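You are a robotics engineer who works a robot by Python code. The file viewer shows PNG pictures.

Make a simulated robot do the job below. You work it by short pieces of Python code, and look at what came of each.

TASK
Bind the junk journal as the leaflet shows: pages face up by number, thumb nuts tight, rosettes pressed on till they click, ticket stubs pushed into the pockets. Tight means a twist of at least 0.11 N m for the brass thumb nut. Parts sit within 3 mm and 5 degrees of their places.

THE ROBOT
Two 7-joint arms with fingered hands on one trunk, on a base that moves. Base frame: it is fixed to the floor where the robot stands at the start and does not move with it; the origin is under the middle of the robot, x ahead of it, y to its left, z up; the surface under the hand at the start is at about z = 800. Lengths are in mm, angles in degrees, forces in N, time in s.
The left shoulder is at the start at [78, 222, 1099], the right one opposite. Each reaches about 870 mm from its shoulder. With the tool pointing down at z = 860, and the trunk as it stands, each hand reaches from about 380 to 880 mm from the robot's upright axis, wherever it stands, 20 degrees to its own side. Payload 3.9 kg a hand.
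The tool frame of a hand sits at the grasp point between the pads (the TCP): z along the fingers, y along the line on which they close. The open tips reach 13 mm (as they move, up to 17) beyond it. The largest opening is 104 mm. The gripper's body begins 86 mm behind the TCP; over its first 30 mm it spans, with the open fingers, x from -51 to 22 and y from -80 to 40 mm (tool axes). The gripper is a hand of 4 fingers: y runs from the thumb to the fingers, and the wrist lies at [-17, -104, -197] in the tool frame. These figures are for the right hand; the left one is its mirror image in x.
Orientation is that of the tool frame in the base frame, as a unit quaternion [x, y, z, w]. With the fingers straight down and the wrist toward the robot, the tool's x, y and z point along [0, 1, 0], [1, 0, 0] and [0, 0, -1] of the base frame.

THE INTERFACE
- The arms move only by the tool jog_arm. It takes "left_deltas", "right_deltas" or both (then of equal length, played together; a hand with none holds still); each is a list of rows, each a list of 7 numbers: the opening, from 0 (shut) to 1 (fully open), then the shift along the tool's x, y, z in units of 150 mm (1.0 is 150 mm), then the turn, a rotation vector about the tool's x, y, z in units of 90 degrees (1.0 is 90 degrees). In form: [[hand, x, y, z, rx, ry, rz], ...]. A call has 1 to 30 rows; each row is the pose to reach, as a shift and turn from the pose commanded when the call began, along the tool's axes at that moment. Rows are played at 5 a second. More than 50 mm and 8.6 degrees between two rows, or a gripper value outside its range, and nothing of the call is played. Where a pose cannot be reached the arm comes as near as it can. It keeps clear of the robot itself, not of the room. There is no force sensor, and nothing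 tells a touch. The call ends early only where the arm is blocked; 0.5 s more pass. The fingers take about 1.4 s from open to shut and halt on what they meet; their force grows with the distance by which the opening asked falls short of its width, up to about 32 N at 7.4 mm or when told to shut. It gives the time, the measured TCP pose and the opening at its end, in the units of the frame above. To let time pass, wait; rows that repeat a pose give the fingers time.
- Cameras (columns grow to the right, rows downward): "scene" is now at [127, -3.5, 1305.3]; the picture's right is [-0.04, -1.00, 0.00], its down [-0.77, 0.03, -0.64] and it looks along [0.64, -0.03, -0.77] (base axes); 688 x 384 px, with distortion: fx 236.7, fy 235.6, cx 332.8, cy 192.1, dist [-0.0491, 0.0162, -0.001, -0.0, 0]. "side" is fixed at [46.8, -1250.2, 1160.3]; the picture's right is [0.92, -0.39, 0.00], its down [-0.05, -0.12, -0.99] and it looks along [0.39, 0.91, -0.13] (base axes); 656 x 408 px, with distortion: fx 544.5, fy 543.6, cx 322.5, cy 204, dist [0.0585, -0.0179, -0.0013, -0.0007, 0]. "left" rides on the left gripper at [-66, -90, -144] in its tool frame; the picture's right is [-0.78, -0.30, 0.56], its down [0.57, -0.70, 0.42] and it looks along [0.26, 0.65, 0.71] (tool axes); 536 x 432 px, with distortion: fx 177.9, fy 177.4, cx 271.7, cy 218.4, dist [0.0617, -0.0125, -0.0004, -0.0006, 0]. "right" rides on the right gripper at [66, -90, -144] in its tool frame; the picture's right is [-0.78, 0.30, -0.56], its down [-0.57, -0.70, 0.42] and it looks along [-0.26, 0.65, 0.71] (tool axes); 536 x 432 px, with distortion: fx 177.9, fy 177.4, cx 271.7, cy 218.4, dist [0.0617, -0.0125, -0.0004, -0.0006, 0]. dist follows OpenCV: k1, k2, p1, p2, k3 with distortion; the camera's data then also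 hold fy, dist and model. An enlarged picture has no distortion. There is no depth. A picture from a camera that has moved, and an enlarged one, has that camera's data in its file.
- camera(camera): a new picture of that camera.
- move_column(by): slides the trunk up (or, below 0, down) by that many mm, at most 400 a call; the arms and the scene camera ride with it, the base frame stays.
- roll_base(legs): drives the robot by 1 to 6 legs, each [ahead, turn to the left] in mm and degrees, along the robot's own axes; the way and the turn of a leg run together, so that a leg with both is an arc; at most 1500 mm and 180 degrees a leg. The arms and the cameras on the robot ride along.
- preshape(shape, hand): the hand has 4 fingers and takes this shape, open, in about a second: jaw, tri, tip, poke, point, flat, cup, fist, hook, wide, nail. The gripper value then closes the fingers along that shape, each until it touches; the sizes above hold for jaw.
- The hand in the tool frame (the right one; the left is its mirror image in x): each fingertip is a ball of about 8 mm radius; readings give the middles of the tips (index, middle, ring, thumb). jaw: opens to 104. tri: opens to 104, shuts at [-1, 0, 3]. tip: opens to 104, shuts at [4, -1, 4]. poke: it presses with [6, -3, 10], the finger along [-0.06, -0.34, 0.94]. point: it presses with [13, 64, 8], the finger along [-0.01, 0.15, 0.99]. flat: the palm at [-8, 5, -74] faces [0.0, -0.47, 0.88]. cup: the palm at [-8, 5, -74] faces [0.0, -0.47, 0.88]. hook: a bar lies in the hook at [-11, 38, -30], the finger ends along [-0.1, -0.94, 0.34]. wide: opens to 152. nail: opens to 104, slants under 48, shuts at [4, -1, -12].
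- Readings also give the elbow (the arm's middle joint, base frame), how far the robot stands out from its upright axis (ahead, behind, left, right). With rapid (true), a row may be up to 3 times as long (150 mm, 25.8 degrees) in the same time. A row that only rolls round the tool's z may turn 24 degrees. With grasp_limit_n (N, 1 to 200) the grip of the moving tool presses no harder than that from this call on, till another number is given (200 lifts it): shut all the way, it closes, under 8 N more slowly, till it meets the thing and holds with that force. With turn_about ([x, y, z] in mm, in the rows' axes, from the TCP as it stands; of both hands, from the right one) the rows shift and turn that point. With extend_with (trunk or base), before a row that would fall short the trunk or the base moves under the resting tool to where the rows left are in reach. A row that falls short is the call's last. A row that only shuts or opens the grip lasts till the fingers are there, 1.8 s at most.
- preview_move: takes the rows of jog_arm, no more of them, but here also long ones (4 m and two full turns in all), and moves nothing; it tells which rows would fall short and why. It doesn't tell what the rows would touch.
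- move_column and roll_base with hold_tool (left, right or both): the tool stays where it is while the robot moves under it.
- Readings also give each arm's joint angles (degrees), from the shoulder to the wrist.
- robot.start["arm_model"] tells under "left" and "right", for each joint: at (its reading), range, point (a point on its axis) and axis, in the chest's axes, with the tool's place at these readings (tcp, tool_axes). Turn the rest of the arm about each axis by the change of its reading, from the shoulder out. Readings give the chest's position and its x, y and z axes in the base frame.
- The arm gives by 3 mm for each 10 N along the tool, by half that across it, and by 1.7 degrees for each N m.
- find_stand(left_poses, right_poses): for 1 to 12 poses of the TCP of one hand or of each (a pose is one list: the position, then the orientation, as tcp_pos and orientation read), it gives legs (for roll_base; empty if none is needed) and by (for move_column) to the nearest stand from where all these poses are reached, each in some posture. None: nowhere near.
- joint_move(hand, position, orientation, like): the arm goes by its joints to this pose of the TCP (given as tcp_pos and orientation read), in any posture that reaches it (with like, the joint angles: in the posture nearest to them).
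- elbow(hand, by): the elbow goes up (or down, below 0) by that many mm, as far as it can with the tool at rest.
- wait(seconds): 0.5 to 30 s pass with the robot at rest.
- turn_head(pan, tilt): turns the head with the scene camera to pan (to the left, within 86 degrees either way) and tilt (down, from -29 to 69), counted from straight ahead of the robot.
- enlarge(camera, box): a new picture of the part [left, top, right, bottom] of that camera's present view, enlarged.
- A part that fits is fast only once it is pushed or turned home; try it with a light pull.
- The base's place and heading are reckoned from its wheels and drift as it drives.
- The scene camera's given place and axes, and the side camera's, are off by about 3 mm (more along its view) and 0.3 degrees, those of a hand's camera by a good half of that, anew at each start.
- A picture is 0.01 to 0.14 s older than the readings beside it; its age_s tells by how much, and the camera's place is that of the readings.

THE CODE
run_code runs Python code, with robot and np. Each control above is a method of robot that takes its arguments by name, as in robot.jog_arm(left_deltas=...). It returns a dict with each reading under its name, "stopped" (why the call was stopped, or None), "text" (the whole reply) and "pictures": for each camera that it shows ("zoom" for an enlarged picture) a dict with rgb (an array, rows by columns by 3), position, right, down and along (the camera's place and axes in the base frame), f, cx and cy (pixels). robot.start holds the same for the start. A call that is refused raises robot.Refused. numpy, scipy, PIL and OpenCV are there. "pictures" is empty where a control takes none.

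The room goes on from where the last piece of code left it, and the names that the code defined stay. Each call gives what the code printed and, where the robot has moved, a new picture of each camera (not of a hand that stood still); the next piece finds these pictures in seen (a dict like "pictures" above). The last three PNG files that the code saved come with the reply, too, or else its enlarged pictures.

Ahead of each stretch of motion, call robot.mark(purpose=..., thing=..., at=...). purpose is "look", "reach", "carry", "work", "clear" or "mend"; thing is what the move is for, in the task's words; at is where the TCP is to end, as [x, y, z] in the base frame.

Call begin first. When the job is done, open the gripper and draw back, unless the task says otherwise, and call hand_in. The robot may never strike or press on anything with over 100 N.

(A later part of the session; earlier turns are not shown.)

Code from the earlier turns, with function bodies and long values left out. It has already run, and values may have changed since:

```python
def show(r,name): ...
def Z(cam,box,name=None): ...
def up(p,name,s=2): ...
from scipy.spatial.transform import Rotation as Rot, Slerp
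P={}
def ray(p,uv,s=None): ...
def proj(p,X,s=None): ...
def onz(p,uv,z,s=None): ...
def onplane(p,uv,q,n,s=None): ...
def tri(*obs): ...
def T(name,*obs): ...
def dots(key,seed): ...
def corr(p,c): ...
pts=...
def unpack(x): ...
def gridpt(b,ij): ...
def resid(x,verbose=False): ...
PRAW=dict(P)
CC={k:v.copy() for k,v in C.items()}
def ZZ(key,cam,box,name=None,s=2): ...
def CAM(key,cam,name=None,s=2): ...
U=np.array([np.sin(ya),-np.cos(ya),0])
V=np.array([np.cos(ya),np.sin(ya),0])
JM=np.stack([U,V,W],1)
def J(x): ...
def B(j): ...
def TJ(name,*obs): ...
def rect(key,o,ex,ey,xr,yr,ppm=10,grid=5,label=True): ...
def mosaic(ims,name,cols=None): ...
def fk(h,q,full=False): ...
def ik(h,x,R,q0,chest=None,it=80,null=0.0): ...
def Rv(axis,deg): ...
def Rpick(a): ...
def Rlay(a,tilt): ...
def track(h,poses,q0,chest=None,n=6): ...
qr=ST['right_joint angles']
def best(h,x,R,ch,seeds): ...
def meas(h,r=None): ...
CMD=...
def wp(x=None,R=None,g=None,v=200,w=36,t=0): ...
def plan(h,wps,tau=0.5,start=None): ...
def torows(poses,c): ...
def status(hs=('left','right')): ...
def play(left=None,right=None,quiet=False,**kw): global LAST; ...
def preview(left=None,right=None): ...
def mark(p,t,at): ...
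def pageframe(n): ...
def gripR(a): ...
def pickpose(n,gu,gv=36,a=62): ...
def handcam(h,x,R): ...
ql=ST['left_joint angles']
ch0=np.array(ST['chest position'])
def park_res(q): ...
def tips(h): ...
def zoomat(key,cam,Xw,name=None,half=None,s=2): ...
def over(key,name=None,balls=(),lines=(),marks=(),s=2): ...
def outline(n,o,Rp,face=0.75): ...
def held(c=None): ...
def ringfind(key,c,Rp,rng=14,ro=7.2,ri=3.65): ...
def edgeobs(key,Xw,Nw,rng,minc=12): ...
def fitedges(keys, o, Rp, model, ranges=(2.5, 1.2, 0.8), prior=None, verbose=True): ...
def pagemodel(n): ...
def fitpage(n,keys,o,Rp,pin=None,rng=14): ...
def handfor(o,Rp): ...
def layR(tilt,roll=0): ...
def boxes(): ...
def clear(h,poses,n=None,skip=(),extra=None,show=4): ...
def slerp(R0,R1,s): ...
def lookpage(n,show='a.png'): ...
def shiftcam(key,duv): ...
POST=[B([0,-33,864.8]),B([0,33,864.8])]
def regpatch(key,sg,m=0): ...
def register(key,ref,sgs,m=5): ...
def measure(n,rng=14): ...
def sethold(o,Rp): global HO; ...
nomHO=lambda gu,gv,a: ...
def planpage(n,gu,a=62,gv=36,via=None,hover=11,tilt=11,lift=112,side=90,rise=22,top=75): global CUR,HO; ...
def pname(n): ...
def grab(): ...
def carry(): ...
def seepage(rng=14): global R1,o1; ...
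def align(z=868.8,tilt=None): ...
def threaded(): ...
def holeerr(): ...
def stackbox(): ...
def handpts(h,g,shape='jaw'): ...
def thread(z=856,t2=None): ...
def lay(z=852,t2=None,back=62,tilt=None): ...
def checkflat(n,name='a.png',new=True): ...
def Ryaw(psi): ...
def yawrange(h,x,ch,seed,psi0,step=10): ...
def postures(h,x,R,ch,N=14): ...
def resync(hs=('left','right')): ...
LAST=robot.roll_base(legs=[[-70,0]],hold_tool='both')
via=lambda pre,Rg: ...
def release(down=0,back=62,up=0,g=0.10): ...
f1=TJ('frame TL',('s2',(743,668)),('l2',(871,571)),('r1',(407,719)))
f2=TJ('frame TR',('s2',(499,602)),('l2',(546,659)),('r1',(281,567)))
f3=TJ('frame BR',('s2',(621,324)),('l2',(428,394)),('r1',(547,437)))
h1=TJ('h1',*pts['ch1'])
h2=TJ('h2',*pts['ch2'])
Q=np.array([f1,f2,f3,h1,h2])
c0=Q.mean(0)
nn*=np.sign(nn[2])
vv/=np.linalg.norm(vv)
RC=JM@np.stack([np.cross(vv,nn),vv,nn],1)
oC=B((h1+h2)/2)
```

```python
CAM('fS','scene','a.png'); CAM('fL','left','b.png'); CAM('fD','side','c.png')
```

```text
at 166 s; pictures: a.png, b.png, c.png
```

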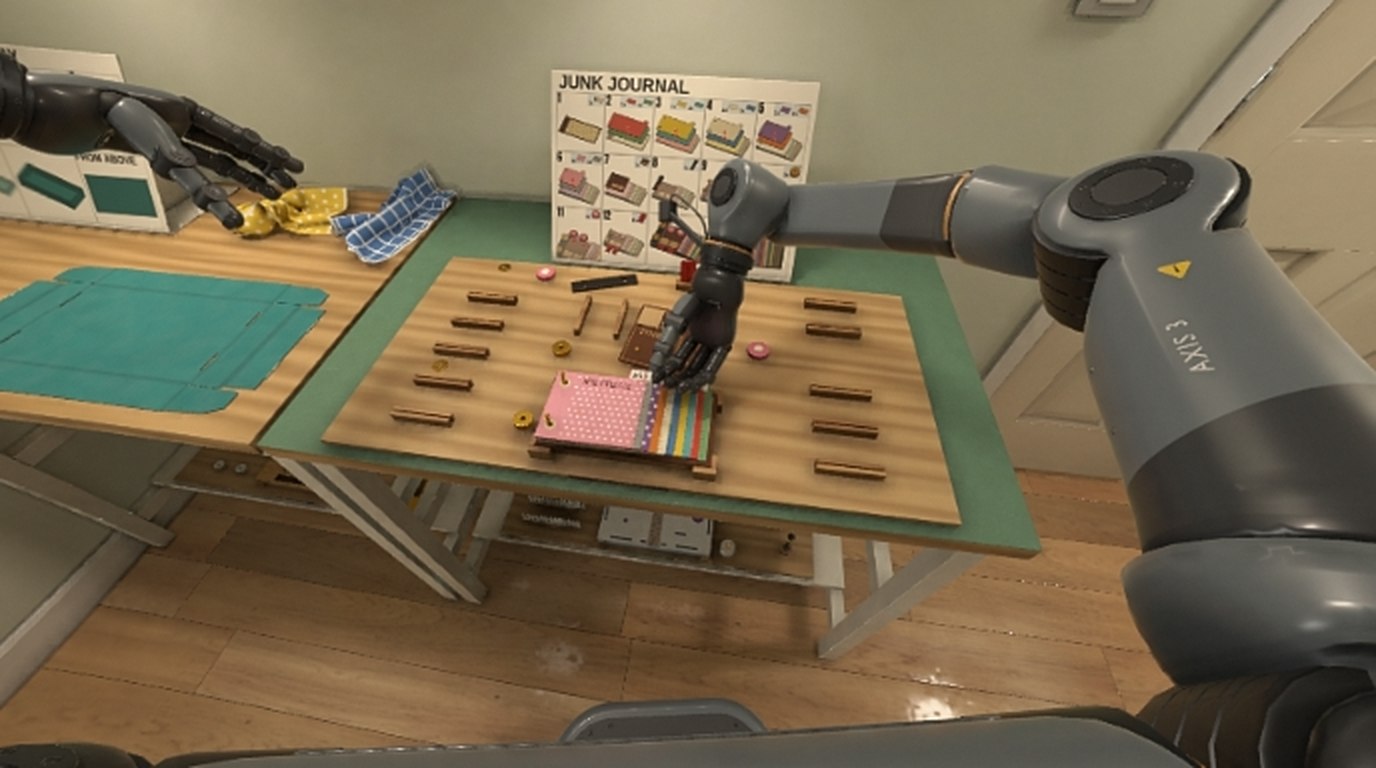

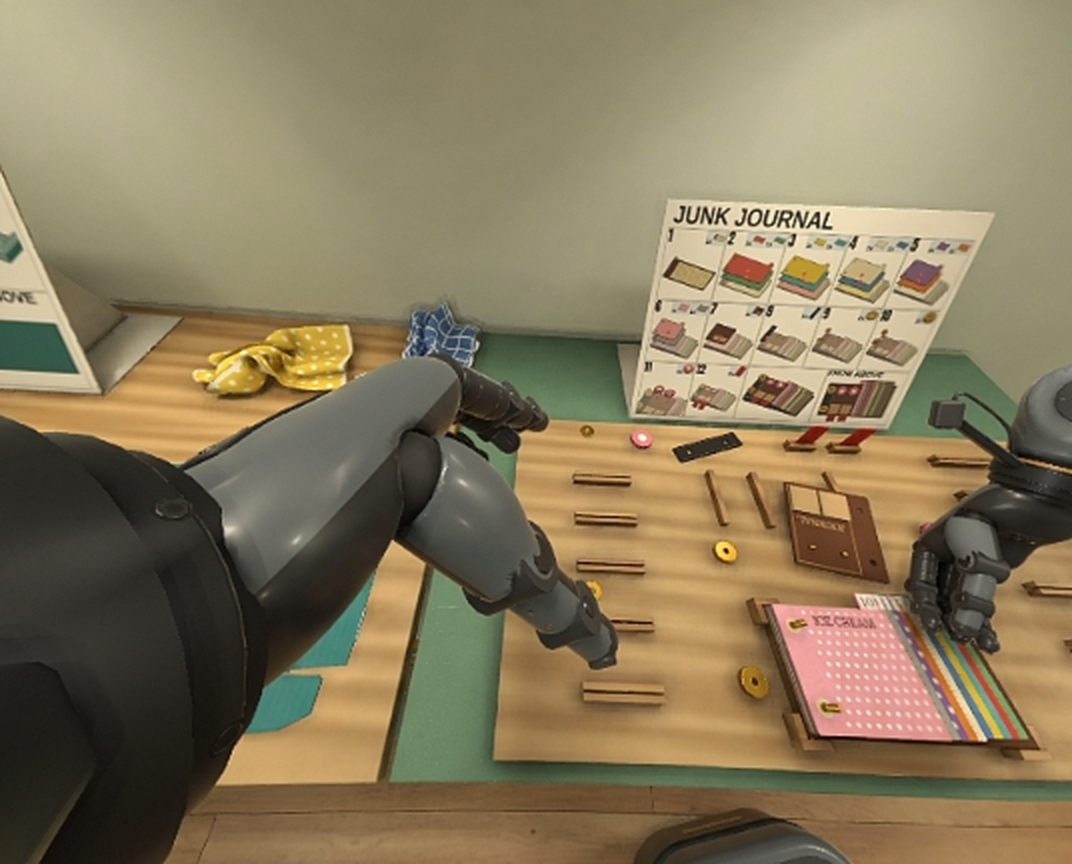

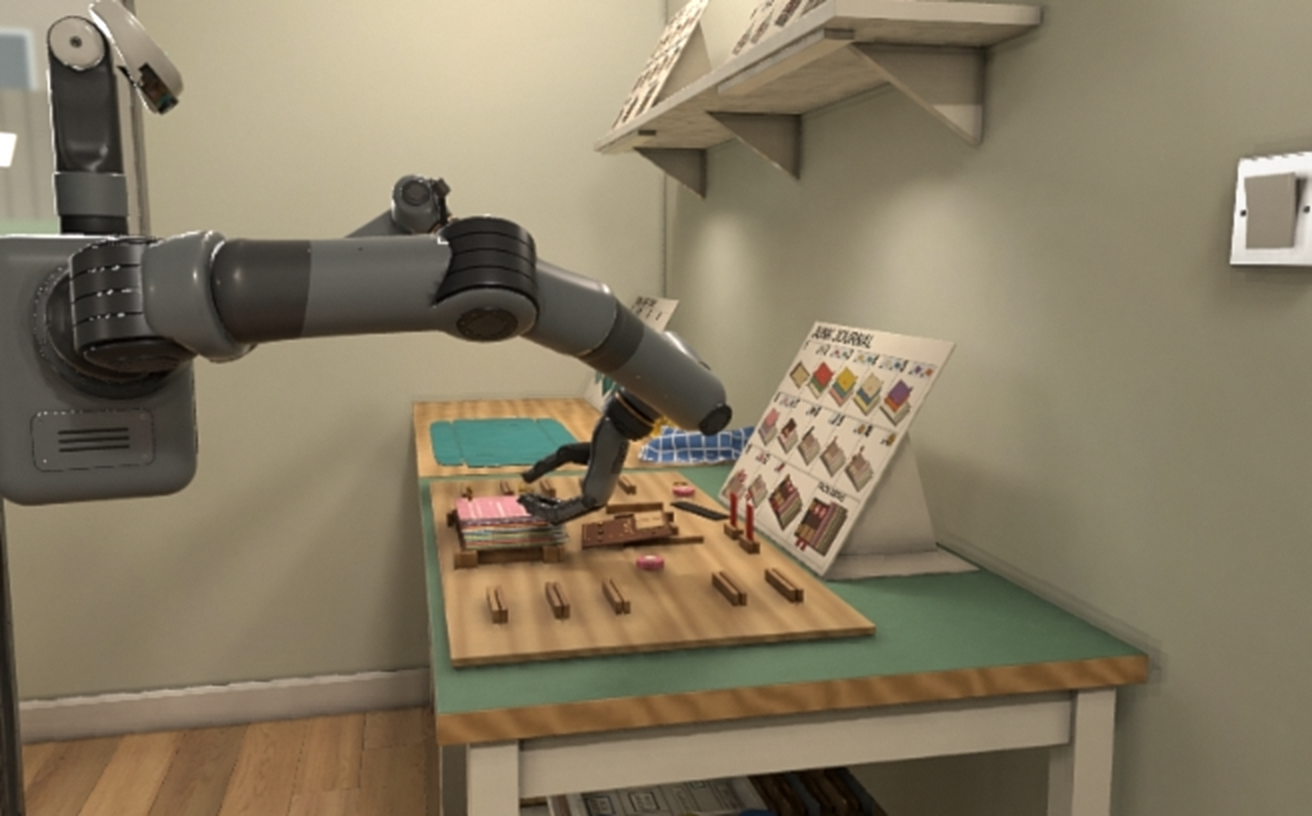

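```python
for z in (200,300,400): print('base front',onz('fS',(665,700),z).round(),'shelf edge',onz('fS',(660,563),z).round())
print('legs',onz('fS',(823,657),0).round(),onz('fS',(480,603),0).round()); print('chest',onplane('fD',(197,470),[0,-150,0],[0,1,0]),onplane('fD',(150,495),[0,-150,0],[0,1,0]))
def Rins(a): return Rv(U,-90)@Rpick(a)
qn=LAST['right_joint angles']
for dx,dz in ((0,0),(30,0),(60,0),(30,60),(60,60)):
    ch=ch0+[dx,0,dz]; print('dx,dz',dx,dz)
    Rc=np.stack([-RC[:,1],-RC[:,0],-RC[:,2]],1); xc=oC+RC@[39,-15,-1.5]
    q0=ik('right',*CMD['right'][:2],qn,ch,null=.3)[0]
    seq=[(xc+[0,0,80],slerp(CMD['right'][1],Rc,.5)),(xc+[0,0,50],Rc),(xc,Rc),(xc+[0,0,60],Rc),(B([70,60,900]),Ryaw(-196)),(B([39,-15,880]),Ryaw(-281)),(B([39,-15,853]),Ryaw(-281))]
    tr=track('right',seq,q0,ch); print('  cover',[(round(t[1]),round(t[2])) for t in tr],tr[2][0].round(),tr[-1][0].round())
    for ap in (115,135):
      for us,up_ in ((130,34),(195,71)):
        q0=ik('right',B([us,286,900]),Rpick(90),qr,ch,null=.3)[0]; Ri=Rins(ap-180); Rp0=Rpick(ap)
        seq=[(B([us,286,900]),Rp0),(B([us,286,858]),Rp0),(B([us,286,900]),Rp0),(B([130,110,930]),slerp(Rp0,Ri,.5)),(B([up_,-95,870]),Ri),(B([up_,-63,850]),Ri)]
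        tr=track('right',seq,q0,ch,n=8); print('  stub',ap,us,[(round(t[1]),round(t[2])) for t in tr],tr[1][0].round(),tr[-1][0].round())
    print('  L:',[(nm,yawrange('left',B(j),ch,ql,30,15)) for nm,j in [('strip',(-8,280,818)),('w1',(-196,64,818)),('w2',(-187,298,818)),('F',(0,33,865)),('N',(0,-33,865))]])
```

```text
base front [164.  -4. 200.] shelf edge [439.  -3. 200.]
base front [154.  -4. 300.] shelf edge [405.  -3. 300.]
base front [145.  -4. 400.] shelf edge [370.  -3. 400.]
legs [ 256. -396.    0.] [420. 473.   0.]
chest [  59.26 -150.    960.5 ] [  18.63 -150.    940.04]
dx,dz 0 0
  cover [(0, 25), (0, 14), (0, 15), (0, 14), (0, 9), (0, 21), (0, 15)] [ 102.   17. -111.   57.  -75.   98.  -15.] [ 122.   43. -132.  124.   11.   -1.   96.]
  stub 115 130 [(0, 38), (0, 38), (0, 38), (0, 21), (182, 0), (181, 0)] [ 101.   26. -104.   59. -108.   75. -118.] [ 170.  -18. -103.  116. -103.   44. -172.]
  stub 115 195 [(0, 39), (0, 40), (0, 39), (0, 21), (142, 0), (139, 0)] [ 101.   38. -105.   72. -111.   73. -117.] [ 170.  -17. -102.  123. -109.   47. -172.]
  stub 135 130 [(0, 28), (0, 28), (0, 28), (0, 24), (0, 3), (0, 9)] [ 101.   10. -110.   41. -110.   86. -131.] [ 111.   16. -105.  134. -151.   78.  129.]
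  stub 135 195 [(0, 30), (0, 30), (0, 30), (0, 26), (35, 0), (0, 2)] [ 103.   23. -112.   59. -111.   84. -125.] [ 112.   19. -109.  140. -154.   80.  132.]
  L: [('strip', [-15, 75]), ('w1', [-15, 330]), ('w2', [0, 75]), ('F', [-45, 300]), ('N', [30, 300])]
dx,dz 30 0
  cover [(0, 27), (0, 16), (0, 17), (0, 16), (0, 12), (0, 17), (0, 11)] [ 104.   20. -111.   66.  -73.   97.  -10.] [ 118.   47. -125.  133.   35.  -12.   71.]
  stub 115 130 [(0, 36), (0, 37), (0, 36), (0, 25), (172, 0), (171, 0)] [ 103.   30. -105.   69. -108.   76. -113.] [ 170.  -17.  -98.  117. -101.   49. -172.]
  stub 115 195 [(0, 38), (0, 38), (0, 38), (0, 25), (135, 0), (132, 0)] [ 102.   41. -105.   80. -112.   75. -112.] [ 170.  -16.  -97.  124. -106.   51. -172.]
  stub 135 130 [(0, 26), (0, 26), (0, 26), (0, 24), (0, 0), (0, 8)] [ 104.   14. -111.   52. -108.   87. -124.] [ 114.    9. -104.  135. -148.   82.  134.]
  stub 135 195 [(0, 28), (0, 28), (0, 28), (0, 25), (64, 0), (0, 2)] [ 105.   26. -113.   68. -110.   86. -120.] [ 115.   11. -107.  141. -151.   85.  138.]
  L: [('strip', [-30, 90]), ('w1', [-15, 330]), ('w2', [0, 90]), ('F', [-45, 300]), ('N', [30, 300])]
dx,dz 60 0
  cover [(0, 28), (0, 18), (0, 18), (0, 17), (0, 15), (0, 14), (0, 4)] [ 105.   22. -112.   74.  -72.   95.   -4.] [ 103.   52. -111.  140.   46.  -28.   55.]
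  stub 115 130 [(0, 35), (0, 35), (0, 35), (0, 28), (162, 0), (161, 0)] [ 105.   32. -106.   77. -108.   78. -108.] [ 170.  -17.  -93.  118.  -99.   54. -172.]
  stub 115 195 [(0, 36), (0, 36), (0, 36), (0, 28), (127, 0), (125, 0)] [ 104.   44. -106.   88. -112.   77. -108.] [ 170.  -16.  -92.  125. -103.   56. -172.]
  stub 135 130 [(0, 25), (0, 25), (0, 25), (0, 24), (23, 0), (0, 8)] [ 107.   17. -113.   62. -106.   89. -119.] [ 116.    3. -102.  135. -145.   86.  138.]
  stub 135 195 [(0, 27), (0, 27), (0, 27), (0, 25), (97, 0), (0, 2)] [ 108.   28. -114.   76. -109.   87. -115.] [ 117.    4. -104.  141. -147.   90.  143.]
  L: [('strip', [-30, 105]), ('w1', [-15, 330]), ('w2', [0, 105]), ('F', [15, 300]), ('N', None)]
dx,dz 30 60
  cover [(0, 30), (0, 18), (0, 19), (0, 18), (0, 15), (0, 15), (0, 12)] [  95.   16. -110.   61.  -80.   95.   -9.] [ 80.  50. -99. 132.  47. -36.  38.]
  stub 115 130 [(0, 39), (0, 40), (0, 39), (0, 27), (126, 0), (133, 0)] [  98.   25. -107.   65. -112.   73. -110.] [ 170.  -23.  -99.  110. -106.   49. -172.]
  stub 115 195 [(0, 41), (0, 40), (0, 40), (0, 26), (82, 0), (102, 0)] [  97.   37. -107.   77. -116.   72. -108.] [ 170.  -23.  -99.  117. -112.   55. -172.]
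  stub 135 130 [(0, 28), (0, 28), (0, 28), (0, 26), (0, 4), (0, 8)] [  97.    9. -111.   46. -112.   85. -123.] [ 107.    1. -112.  128. -156.   84.  138.]
  stub 135 195 [(0, 30), (0, 30), (0, 30), (0, 28), (14, 0), (0, 5)] [  98.   22. -114.   63. -114.   83. -117.] [ 108.    2. -116.  134. -159.   87.  142.]
  L: [('strip', [-30, 90]), ('w1', [-15, 330]), ('w2', [0, 75]), ('F', [-45, 300]), ('N', [30, 285])]
dx,dz 60 60
  cover [(0, 32), (0, 20), (0, 20), (0, 20), (0, 17), (0, 14), (0, 8)] [  97.   19. -111.   69.  -78.   93.   -3.] [ 73.  49. -95. 136.  42. -42.  39.]
  stub 115 130 [(0, 38), (0, 38), (0, 38), (0, 28), (124, 0), (137, 0)] [  99.   28. -107.   73. -112.   75. -104.] [ 170.  -23.  -95.  111. -104.   54. -172.]
  stub 115 195 [(0, 39), (0, 39), (0, 39), (0, 27), (87, 0), (109, 0)] [  98.   40. -108.   85. -117.   74. -103.] [ 169.  -23.  -94.  117. -109.   59. -172.]
  stub 135 130 [(0, 27), (0, 27), (0, 27), (0, 26), (0, 2), (0, 11)] [  99.   12. -113.   57. -110.   87. -117.] [ 108.   -4. -111.  128. -153.   88.  140.]
  stub 135 195 [(0, 28), (0, 29), (0, 29), (0, 27), (39, 0), (0, 8)] [ 101.   24. -115.   71. -113.   85. -112.] [ 108.   -4. -114.  134. -156.   92.  145.]
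  L: [('strip', [-30, 105]), ('w1', [-15, 330]), ('w2', [0, 105]), ('F', [-45, 285]), ('N', [30, 285])]
at 166 s; pictures: none, as the robot has not moved
```

```python
mark('reach','front cover',CMD['right'][0])
LAST=robot.roll_base(legs=[[70,0]],hold_tool='both'); status(); print(LAST['robot x, y, heading']); resync()
checkflat(10)
Rc=np.stack([-RC[:,1],-RC[:,0],-RC[:,2]],1); xc=oC+RC@[38.85,-17,-1.5]-Rc@[0,0,3]
c=CMD['right']
p1=plan('right',[wp(c[0]+[0,0,60],slerp(c[1],Rc,.1),0.3,v=150),wp(xc-Rc[:,2]*75,Rc,1.0,v=200,w=40)])
clear('right',p1[1:])
p2=plan('right',[wp(xc),wp(xc+[0,0,60]),wp(B([70,60,905]),Ryaw(-196)),wp(B([39,-17,885]),Ryaw(-280.8)),wp(B([39,-17,855]))],start=p1[-1])
preview(None,p1); r=preview(None,p1+p2)
```

```text
left J [-268.57   34.62 1084.8 ] err [ 1.12 -1.62  0.  ] rot [ 0.09 -0.05  0.03] gap 103.9 q [  10.   75.   24.   91.  -80.   86. -154.]
right J [126.41  32.59 885.1 ] err [ 0.75 -2.75 -0.43] rot [-0.13 -0.22  0.23] gap 10.9 q [  91.   52. -107.   85.  -35.   78. -105.]
t 168.4 chest [-0.2, 1.9, 1096.7] stopped None
[4.4, 0.7, 0.1]
 reg S [[-0.45, -0.48, 0.86]]
 reg L [[0.53, -0.24, 0.81], [0.6, -0.21, 0.48]]
 fit [('S', 75, 0.12), ('L', 86, 0.12)]
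 lies: holes [[1.21, -32.72, 844.55], [0.8, 33.68, 844.31]] tilt 0.5 roll -0.2
 clear: [(('hand', 'st_8'), 29, 0, 1), (('hand', 'st_t8'), 29, 0, 1), (('hand', 'st_7'), 29, 0, 1), (('hand', 'st_t7'), 29, 0, 1)]
16 rows: every row is in reach
right fingertips at the last pose, as now bent (base frame): [[557.0, -42.0, 899.0], [539.0, -34.0, 898.0], [520.0, -28.0, 897.0], [559.0, -14.0, 900.0]]
47 rows: right hand would fall short: row 25, 26, 27, 28, 29, 30 (row 25: joint 7 at its end (1 is at the shoulder); short by 2.0 mm and 74.0 degrees; another posture of the arm reaches the last pose; with extend_with the robot looks for a place from which the rows are in reach)
right fingertips at the last pose, as now bent (base frame): [[391.0, 96.0, 851.0], [409.0, 91.0, 852.0], [429.0, 88.0, 854.0], [393.0, 68.0, 852.0]]
at 168 s; pictures: scene, side, a.png
```

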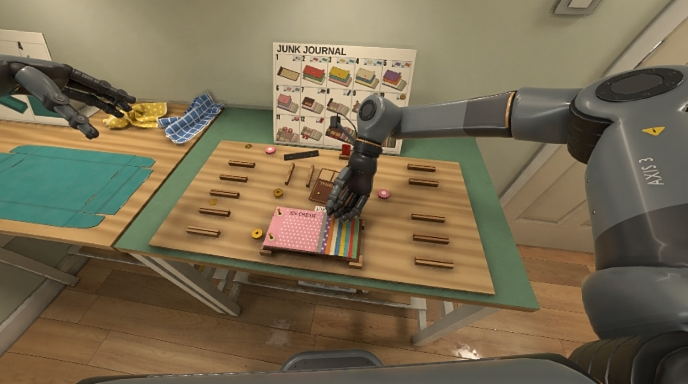

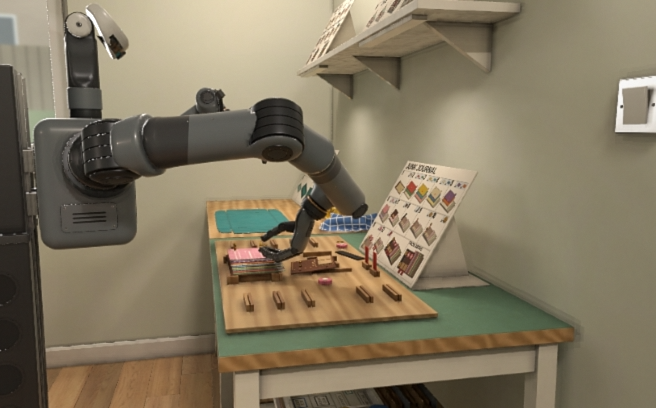

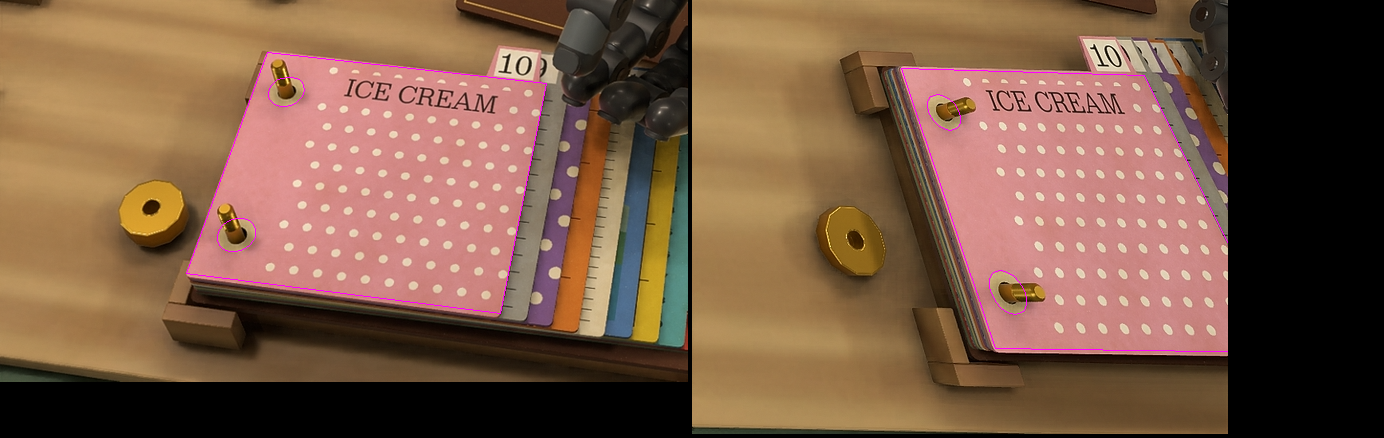

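```python
def torows(poses,c):
    out=[]; prev=np.zeros(3)
    for x,R,g in poses:
        rv=Rot.from_matrix(c[1].T@R).as_rotvec(); a=np.linalg.norm(rv)
        if a>1e-6:
            alt=rv*(1-2*np.pi/a)
            if np.linalg.norm(alt-prev)<np.linalg.norm(rv-prev): rv=alt
        prev=rv; out.append([float(g)]+list(map(float,c[1].T@(x-c[0])/150))+list(map(float,rv/(np.pi/2))))
    return out
r=preview(None,p1+p2)
def trackrows(h,poses,q0=None,ch=None,every=3):
    q=np.array(LAST[h+'_joint angles'] if q0 is None else q0,float); ch=np.array(LAST['chest position']) if ch is None else ch
    for i,(x,R,g) in enumerate(poses):
        q,e,m,el=ik(h,x,R,q,ch,it=14,null=0.15)
        if i%every==0 or i==len(poses)-1: print(i,q.round(),round(e,1),J(el).round())
trackrows('right',p1+p2)
```

```text
47 rows: every row is in reach
right fingertips at the last pose, as now bent (base frame): [[391.0, 96.0, 851.0], [409.0, 91.0, 852.0], [429.0, 88.0, 854.0], [393.0, 68.0, 852.0]]
0 [  90.   53. -105.   86.  -37.   79. -103.] 0.0 [ 480.   13. 1154.]
3 [  97.   58. -100.   91.  -44.   82.  -84.] 0.0 [ 491.    2. 1189.]
6 [ 103.   54. -101.   90.  -54.   83.  -61.] 0.0 [ 466.    3. 1213.]
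9 [ 108.   45. -104.   84.  -62.   88.  -40.] 0.0 [ 417.    7. 1230.]
12 [ 112.   31. -109.   73.  -67.   96.  -23.] 0.0 [ 347.    6. 1230.]
15 [ 112.   22. -113.   63.  -68.  101.  -16.] 0.0 [ 303.    1. 1216.]
18 [ 107.   19. -114.   59.  -71.   98.  -16.] 0.0 [ 295.    8. 1185.]
21 [ 108.   20. -112.   57.  -66.  104.  -11.] 0.0 [ 296.    6. 1195.]
24 [ 106.   19. -111.   53.  -54.  107.    7.] 0.0 [ 295.    9. 1182.]
27 [ 103.   22. -108.   55.  -44.  104.   27.] 0.0 [ 312.   15. 1175.]
30 [ 101.   28. -104.   63.  -37.   96.   48.] 0.0 [ 344.   22. 1172.]
33 [  97.   36. -100.   74.  -35.   83.   68.] 0.0 [ 386.   26. 1168.]
36 [ 95.  43. -97.  86. -37.  67.  88.] 0.0 [ 425.   24. 1165.]
39 [ 94.  49. -97.  98. -42.  50. 110.] 0.0 [ 455.   17. 1172.]
42 [ 102.   53. -105.  109.  -50.   31.  138.] 0.0 [ 461.    6. 1208.]
45 [ 116.   47. -122.  114.  -48.   12.  153.] 0.0 [ 422.   -7. 1259.]
46 [ 117.   45. -124.  114.  -43.   10.  149.] 0.0 [ 416.   -8. 1261.]
at 168 s; pictures: scene, side
```

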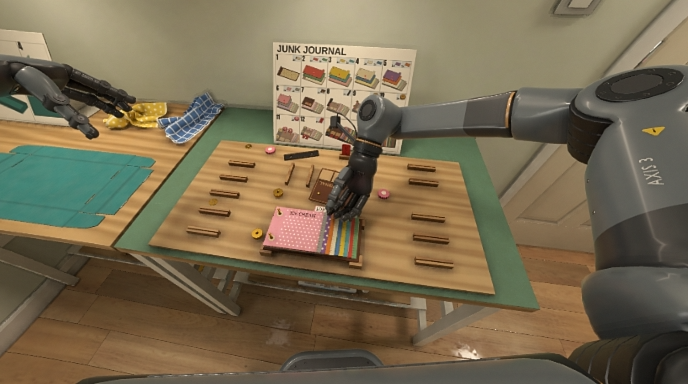

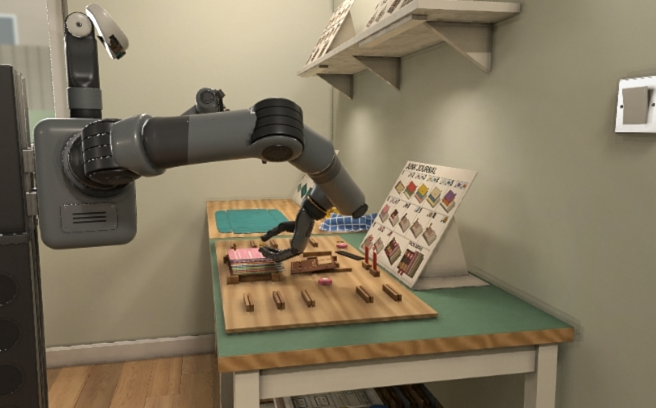

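```python
mark('reach','front cover',p1[-1][0]); play(None,p1)
LAST=robot.preshape(shape='wide',hand='right'); print(LAST['text'])
```

```text
right J [115.67 159.84 902.  ] err [ 0.03  2.06 -1.04] rot [ 0.11  0.27 -0.1 ] gap 96.9 q [ 121.   17. -129.   64.  -52.   93.  -20.]
t 172.1 chest [0.2, 1.9, 1096.3] stopped None
clock: 173.0
left_tcp_pos: [503.0, 374.1, 1084.5]
left_orientation: [0.612, 0.723, -0.252, 0.2]
left_finger_gap: 103.8
left_shape: jaw
left_fingertips: [[-11.6, 58.9, 2.8], [10.7, 59.9, 4.0], [35.1, 60.3, 0.6], [-0.5, -59.7, 0.6]]
left_joint angles: [9.9, 75.0, 24.5, 90.6, -80.5, 85.7, -154.5]
left_elbow: [124.0, 502.3, 1039.9]
right_tcp_pos: [553.3, -26.8, 902.0]
right_orientation: [0.981, -0.181, 0.071, -0.002]
right_finger_gap: 149.7
right_shape: wide
right_fingertips: [[15.0, 83.2, -13.7], [-11.1, 82.7, -11.9], [-36.6, 81.7, -15.2], [-0.4, -83.0, -13.4]]
right_joint angles: [121.0, 17.3, -128.9, 63.6, -52.0, 92.8, -20.6]
right_elbow: [345.9, -154.3, 1247.4]
trunk travel left (down, up): [-550.0, 390.0]
robot x, y, heading: [4.3, 0.7, 0.1]
stands out: [651.0, 235.0, 599.0, 288.0]
chest position: [0.3, 2.0, 1096.3]
chest axes: [[1.0, -0.0004, -0.0002], [0.0004, 1.0, -0.0002], [0.0002, 0.0002, 1.0]]
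head pan, tilt: [-2.5, 50.1]
at 173 s; pictures: scene, right, side
```

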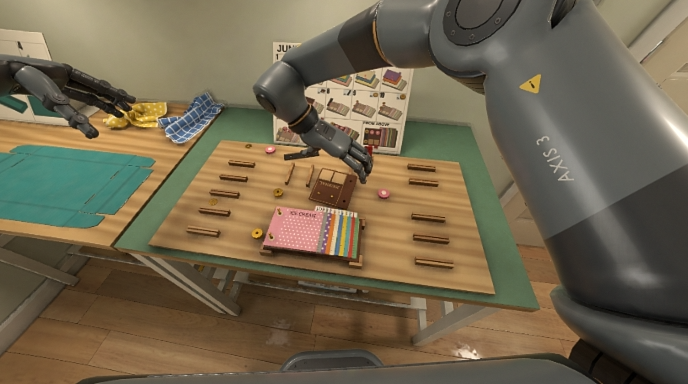

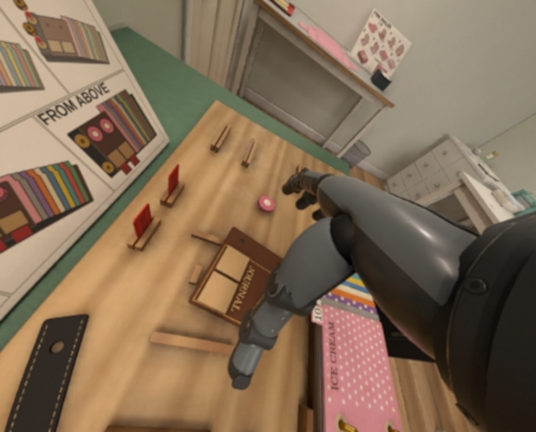

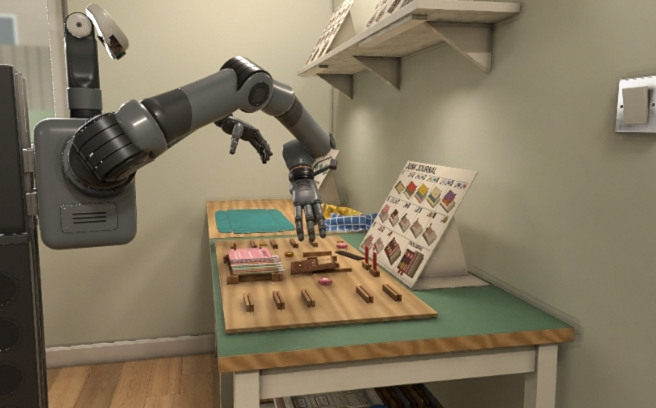

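```python
CMD['right'][2]=1.0
mark('reach','front cover',xc)
play(None,plan('right',[wp(xc-Rc[:,2]*22,Rc,114/152,v=90)],tau=0.4)); print(LAST['right_fingertips'])
tp=tips('right'); print((tp-oC)@RC)
def covout(o,R):
    th=np.linspace(0,2*np.pi,25); ls=[np.array([[-14,-55],[91.7,-55],[91.7,55],[-14,55],[-14,-55]])]+[np.c_[3.65*np.cos(th),s_+3.65*np.sin(th)] for s_ in (-33,33)]
    return [o+np.c_[l,np.zeros(len(l))]@R.T for l in ls]
ol=covout(oC,RC); allp=np.vstack([ol[0],tp])
for k,cam,nm in (('S','scene','a.png'),('L','left','b.png'),('D','side','c.png')):
    zoomat(k,cam,allp); over(k,nm,lines=ol,balls=[(t,8) for t in tp])
```

```text
right J [115.97 166.31 848.4 ] err [ 0.24  1.13 -2.16] rot [-0.01  0.16 -0.11] gap 117.3 q [ 113.   15. -127.   59.  -57.   92.  -19.]
t 174.7 chest [-0.3, 0.2, 1097.1] stopped None
[[12.6, 63.0, -0.3], [-10.6, 65.3, 1.3], [-35.5, 65.2, -3.5], [0.1, -67.3, -2.9]]
[[-24.28 -30.3   21.35]
 [-26.52  -7.09  19.75]
 [-26.37  17.81  24.57]
 [106.05 -18.1   24.26]]
at 175 s; pictures: scene, right, side, a.png, b.png, c.png
```

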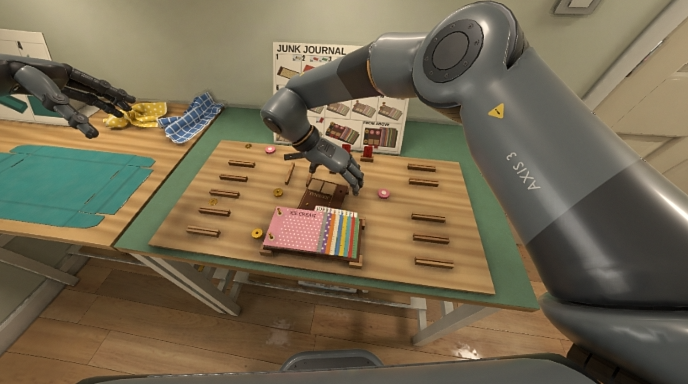

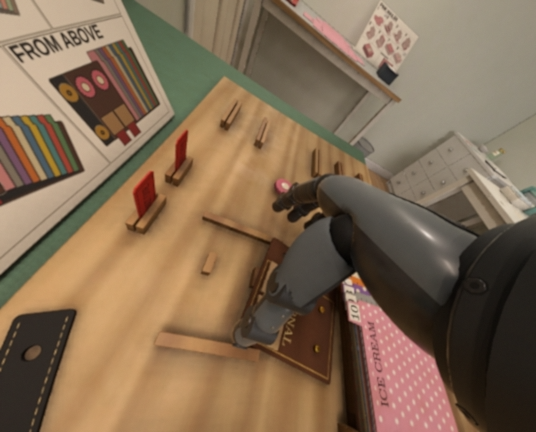

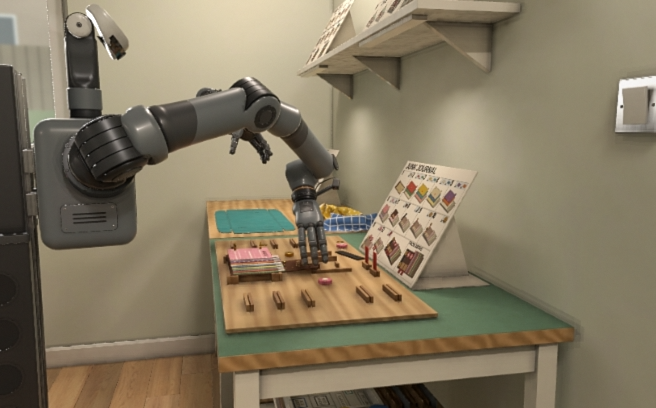

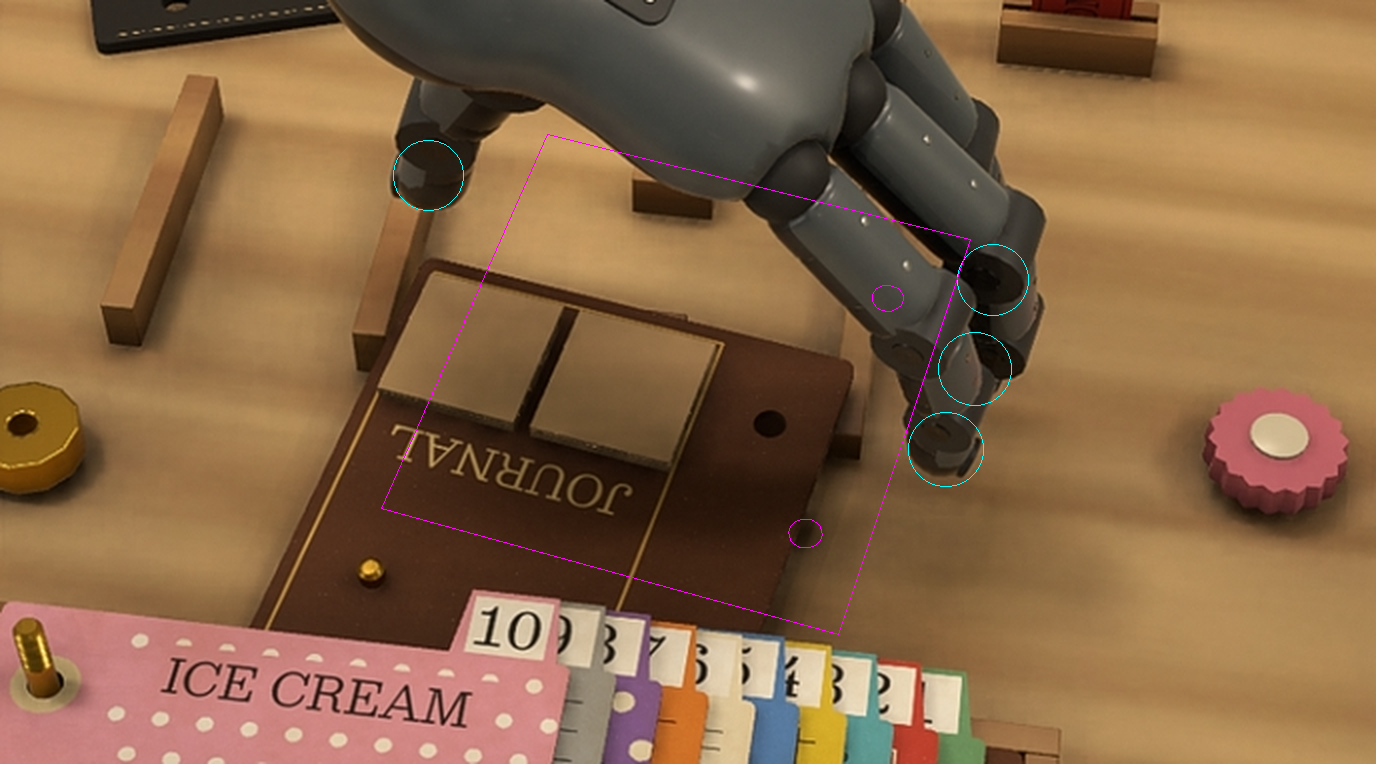

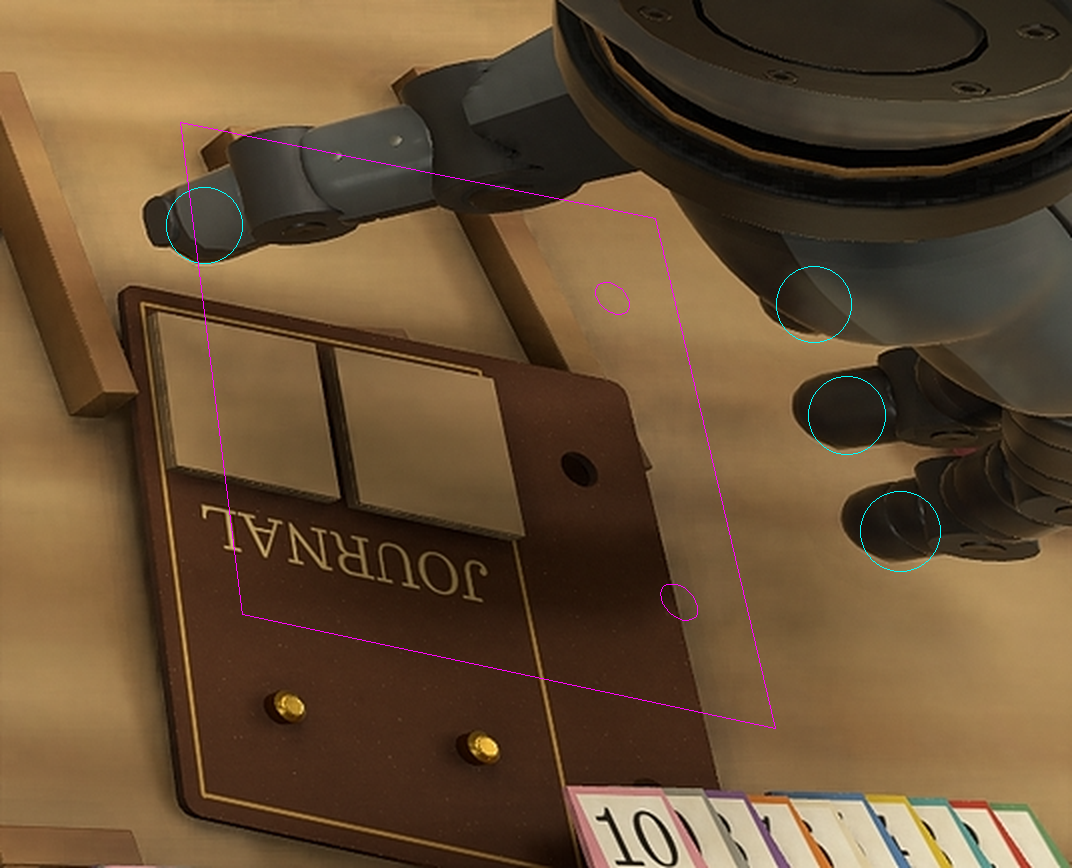

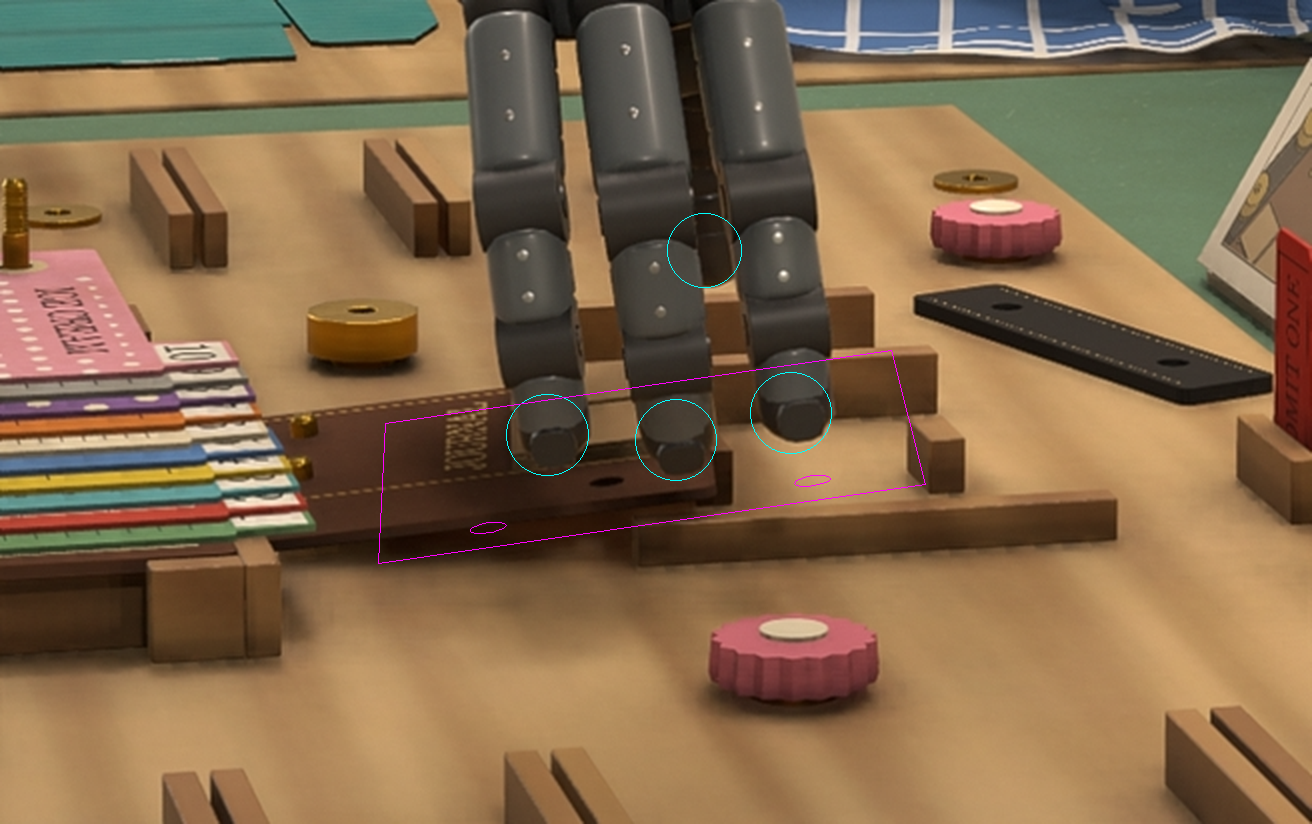

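```python
def covmodel():
    ps=[];ns=[];ws=[]; th=np.linspace(0,2*np.pi,20,endpoint=False)
    for s_ in (-33,33):
        for t in th: ps.append([3.65*np.cos(t),s_+3.65*np.sin(t),0]); ns.append([np.cos(t),np.sin(t),0]); ws.append(1)
    for u0,u1 in ((17,50.4),(54.1,87.5)):
        for u in np.linspace(u0+2,u1-2,8): ps+=[[u,-14,3.6],[u,-48.5,3.6]]; ns+=[[0,1,0],[0,-1,0]]; ws+=[.7,.7]
        for v in np.linspace(-46,-16,8): ps+=[[u0,v,3.6],[u1,v,3.6]]; ns+=[[-1,0,0],[1,0,0]]; ws+=[.7,.7]
    for t in np.linspace(-50,50,14): ps+=[[-14,t,0],[91.7,t,0],[38.85+t*.95,55,0],[38.85+t*.95,-55,0]]; ns+=[[-1,0,0],[1,0,0],[0,1,0],[0,-1,0]]; ws+=[.3]*4
    return np.array(ps,float),np.array(ns,float),np.array(ws)
a=TJ('hole bottom',('S',(769,423)),('L',(579,468)),('D',(606,482)))
s2_=TJ('stud2',('S',(371,569)),('L',(290,707)))
pa=TJ('pk A',('S',(378,390)),('L',(175,466))); pd=TJ('pk D',('S',(668,464)),('L',(524,535)))
loc=np.array([[0,-33,0],[71,31,3.8],[87.5,-14,3.6],[17,-14,3.6]]); wor=B(np.array([a,s2_,pa,pd]))
Rr,_=Rot.align_vectors(wor-wor.mean(0),loc-loc.mean(0)); R0=Rr.as_matrix(); o0=wor.mean(0)-R0@loc.mean(0)
cp=[o0+R0@[a_,b_,0] for a_ in (-14,96) for b_ in (-55,55)]
zoomat('S','scene',cp); zoomat('L','left',cp); zoomat('D','side',cp); zoomat('Rr','right',cp)
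oC2,RC2=fitedges(['S','L'],o0,R0,covmodel(),ranges=(2,1.2,.8)); print(J(oC2),JM.T@RC2,J(covout(oC2,RC2)[0]))
ol=covout(oC2,RC2); over('Rr','a.png',lines=ol); over('D','b.png',lines=ol); mosaic([over(k,lines=ol,s=1) for k in 'SL'],'c.png')
```

```text
hole bottom J [133.67 139.43 824.42] B [530.08 -40.86 824.42] [0.19 0.21 0.19]
stud2 J [ 52.72  89.02 819.89] B [495.73  48.11 819.89] [0.29 0.29]
pk A J [ 44.54 136.17 824.51] B [543.58  47.31 824.51] [0.07 0.07]
pk D J [113.21 123.74 825.27] B [518.5  -17.82 825.27] [0.11 0.11]
 fit [('S', 137, 0.11), ('L', 138, 0.07)]
[127.87 107.3  820.01] [[-0.98 -0.18 -0.02]
 [ 0.18 -0.98 -0.12]
 [ 0.   -0.12  0.99]] [[151.44 158.53 826.47]
 [ 47.44 177.45 826.72]
 [ 27.86  69.99 813.73]
 [131.86  51.07 813.49]
 [151.44 158.53 826.47]]
at 175 s; pictures: a.png, b.png, c.png
```

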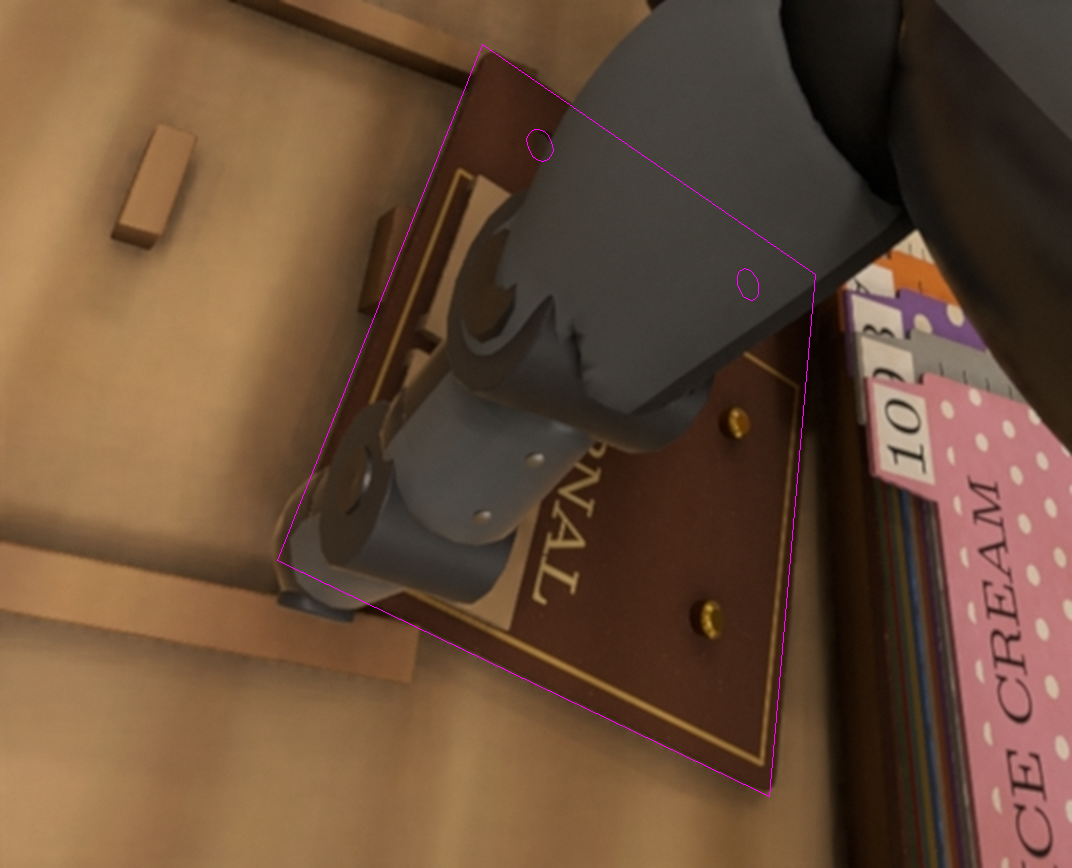

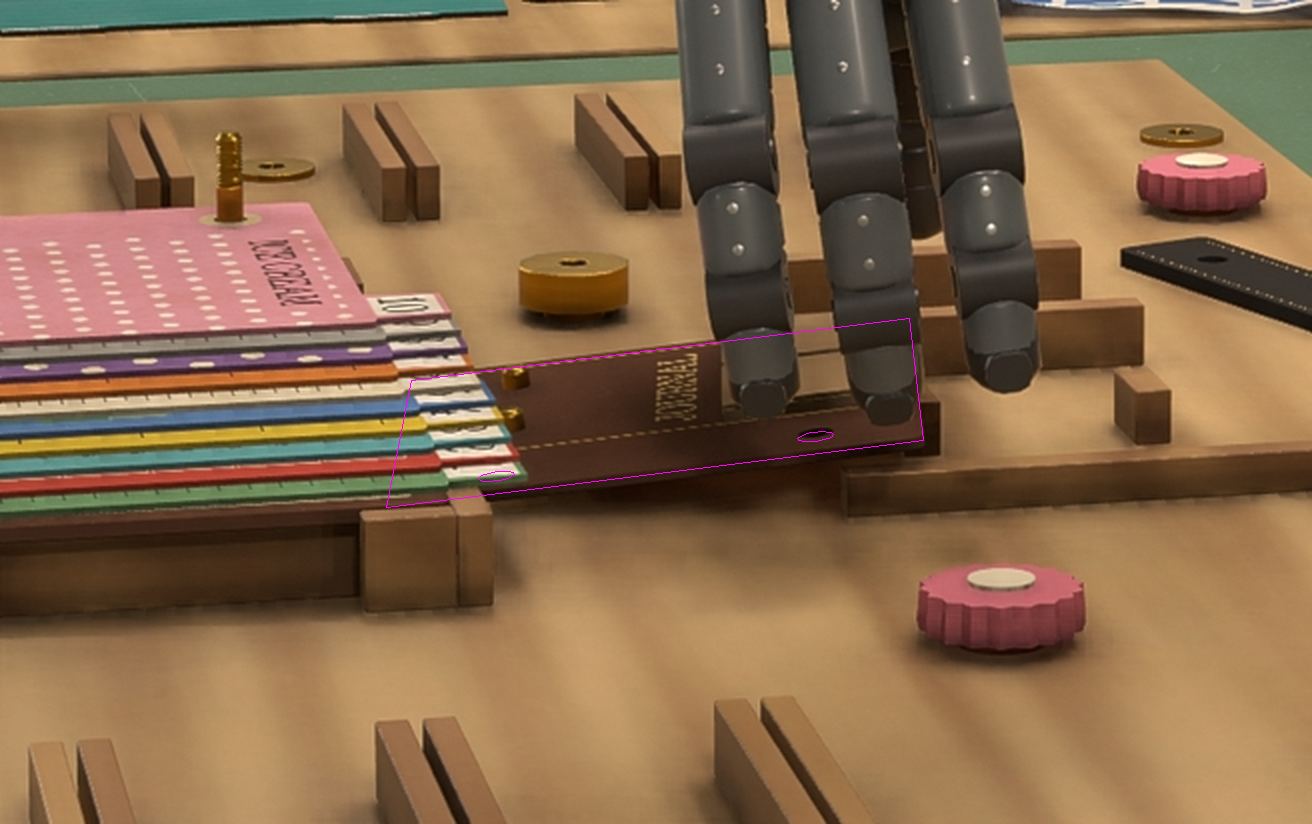

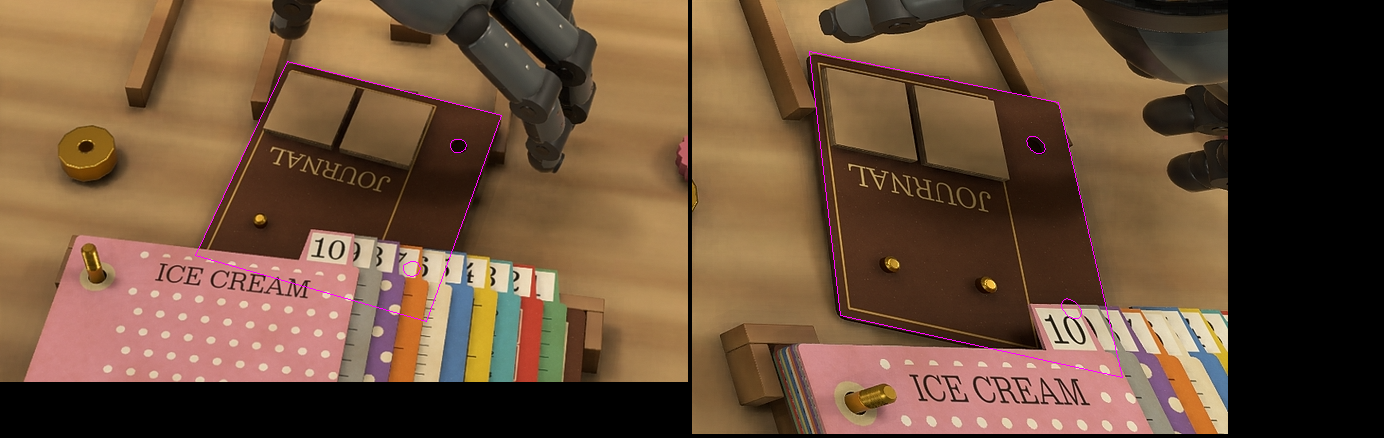

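```python
ex=[B([-25,-68,831]),B([-25,68,831])]
zoomat('S0','scene',ex+POST); register('S0','refS',[-1]); dS=P['S0']['position']-corr(PRAW['S0'],CC['scene'])['position']
zoomat('L0','left',ex+POST); register('L0','refL',[-1,1]); dL=P['L0']['position']-corr(PRAW['L0'],CC['left'])['position']
zoomat('S','scene',cp); zoomat('L','left',cp); P['S']['position']=P['S']['position']+dS; P['L']['position']=P['L']['position']+dL
oC2,RC2=fitedges(['S','L','D'],oC2+[0,0,1],Rv(U,-1)@RC2,covmodel(),ranges=(2,1.2,.8)); print(J(oC2),JM.T@RC2,J(covout(oC2,RC2)[0]))
ol=covout(oC2,RC2); over('D','b.png',lines=ol); mosaic([over(k,lines=ol,s=1) for k in 'SL'],'c.png')
zoomat('S4','scene',B([[-40,100,820],[200,260,820]])); mosaic([rect('S4',B([0,0,823.5]),U,V,(-40,190),(90,260),5,10)],'a.png')
```

```text
reg S0 [[-0.21, -0.33, 0.87]]
 reg L0 [[-0.61, -0.13, 0.77], [-0.6, -0.41, 0.46]]
 fit [('S', 129, 0.11), ('L', 135, 0.08), ('D', 72, 0.06)]
[127.89 107.06 820.88] [[-0.98 -0.18 -0.02]
 [ 0.18 -0.98 -0.11]
 [-0.   -0.12  0.99]] [[151.64 158.21 827.25]
 [ 47.72 177.55 826.99]
 [ 27.76  70.12 814.32]
 [131.68  50.78 814.58]
 [151.64 158.21 827.25]]
at 175 s; pictures: b.png, c.png, a.png
```

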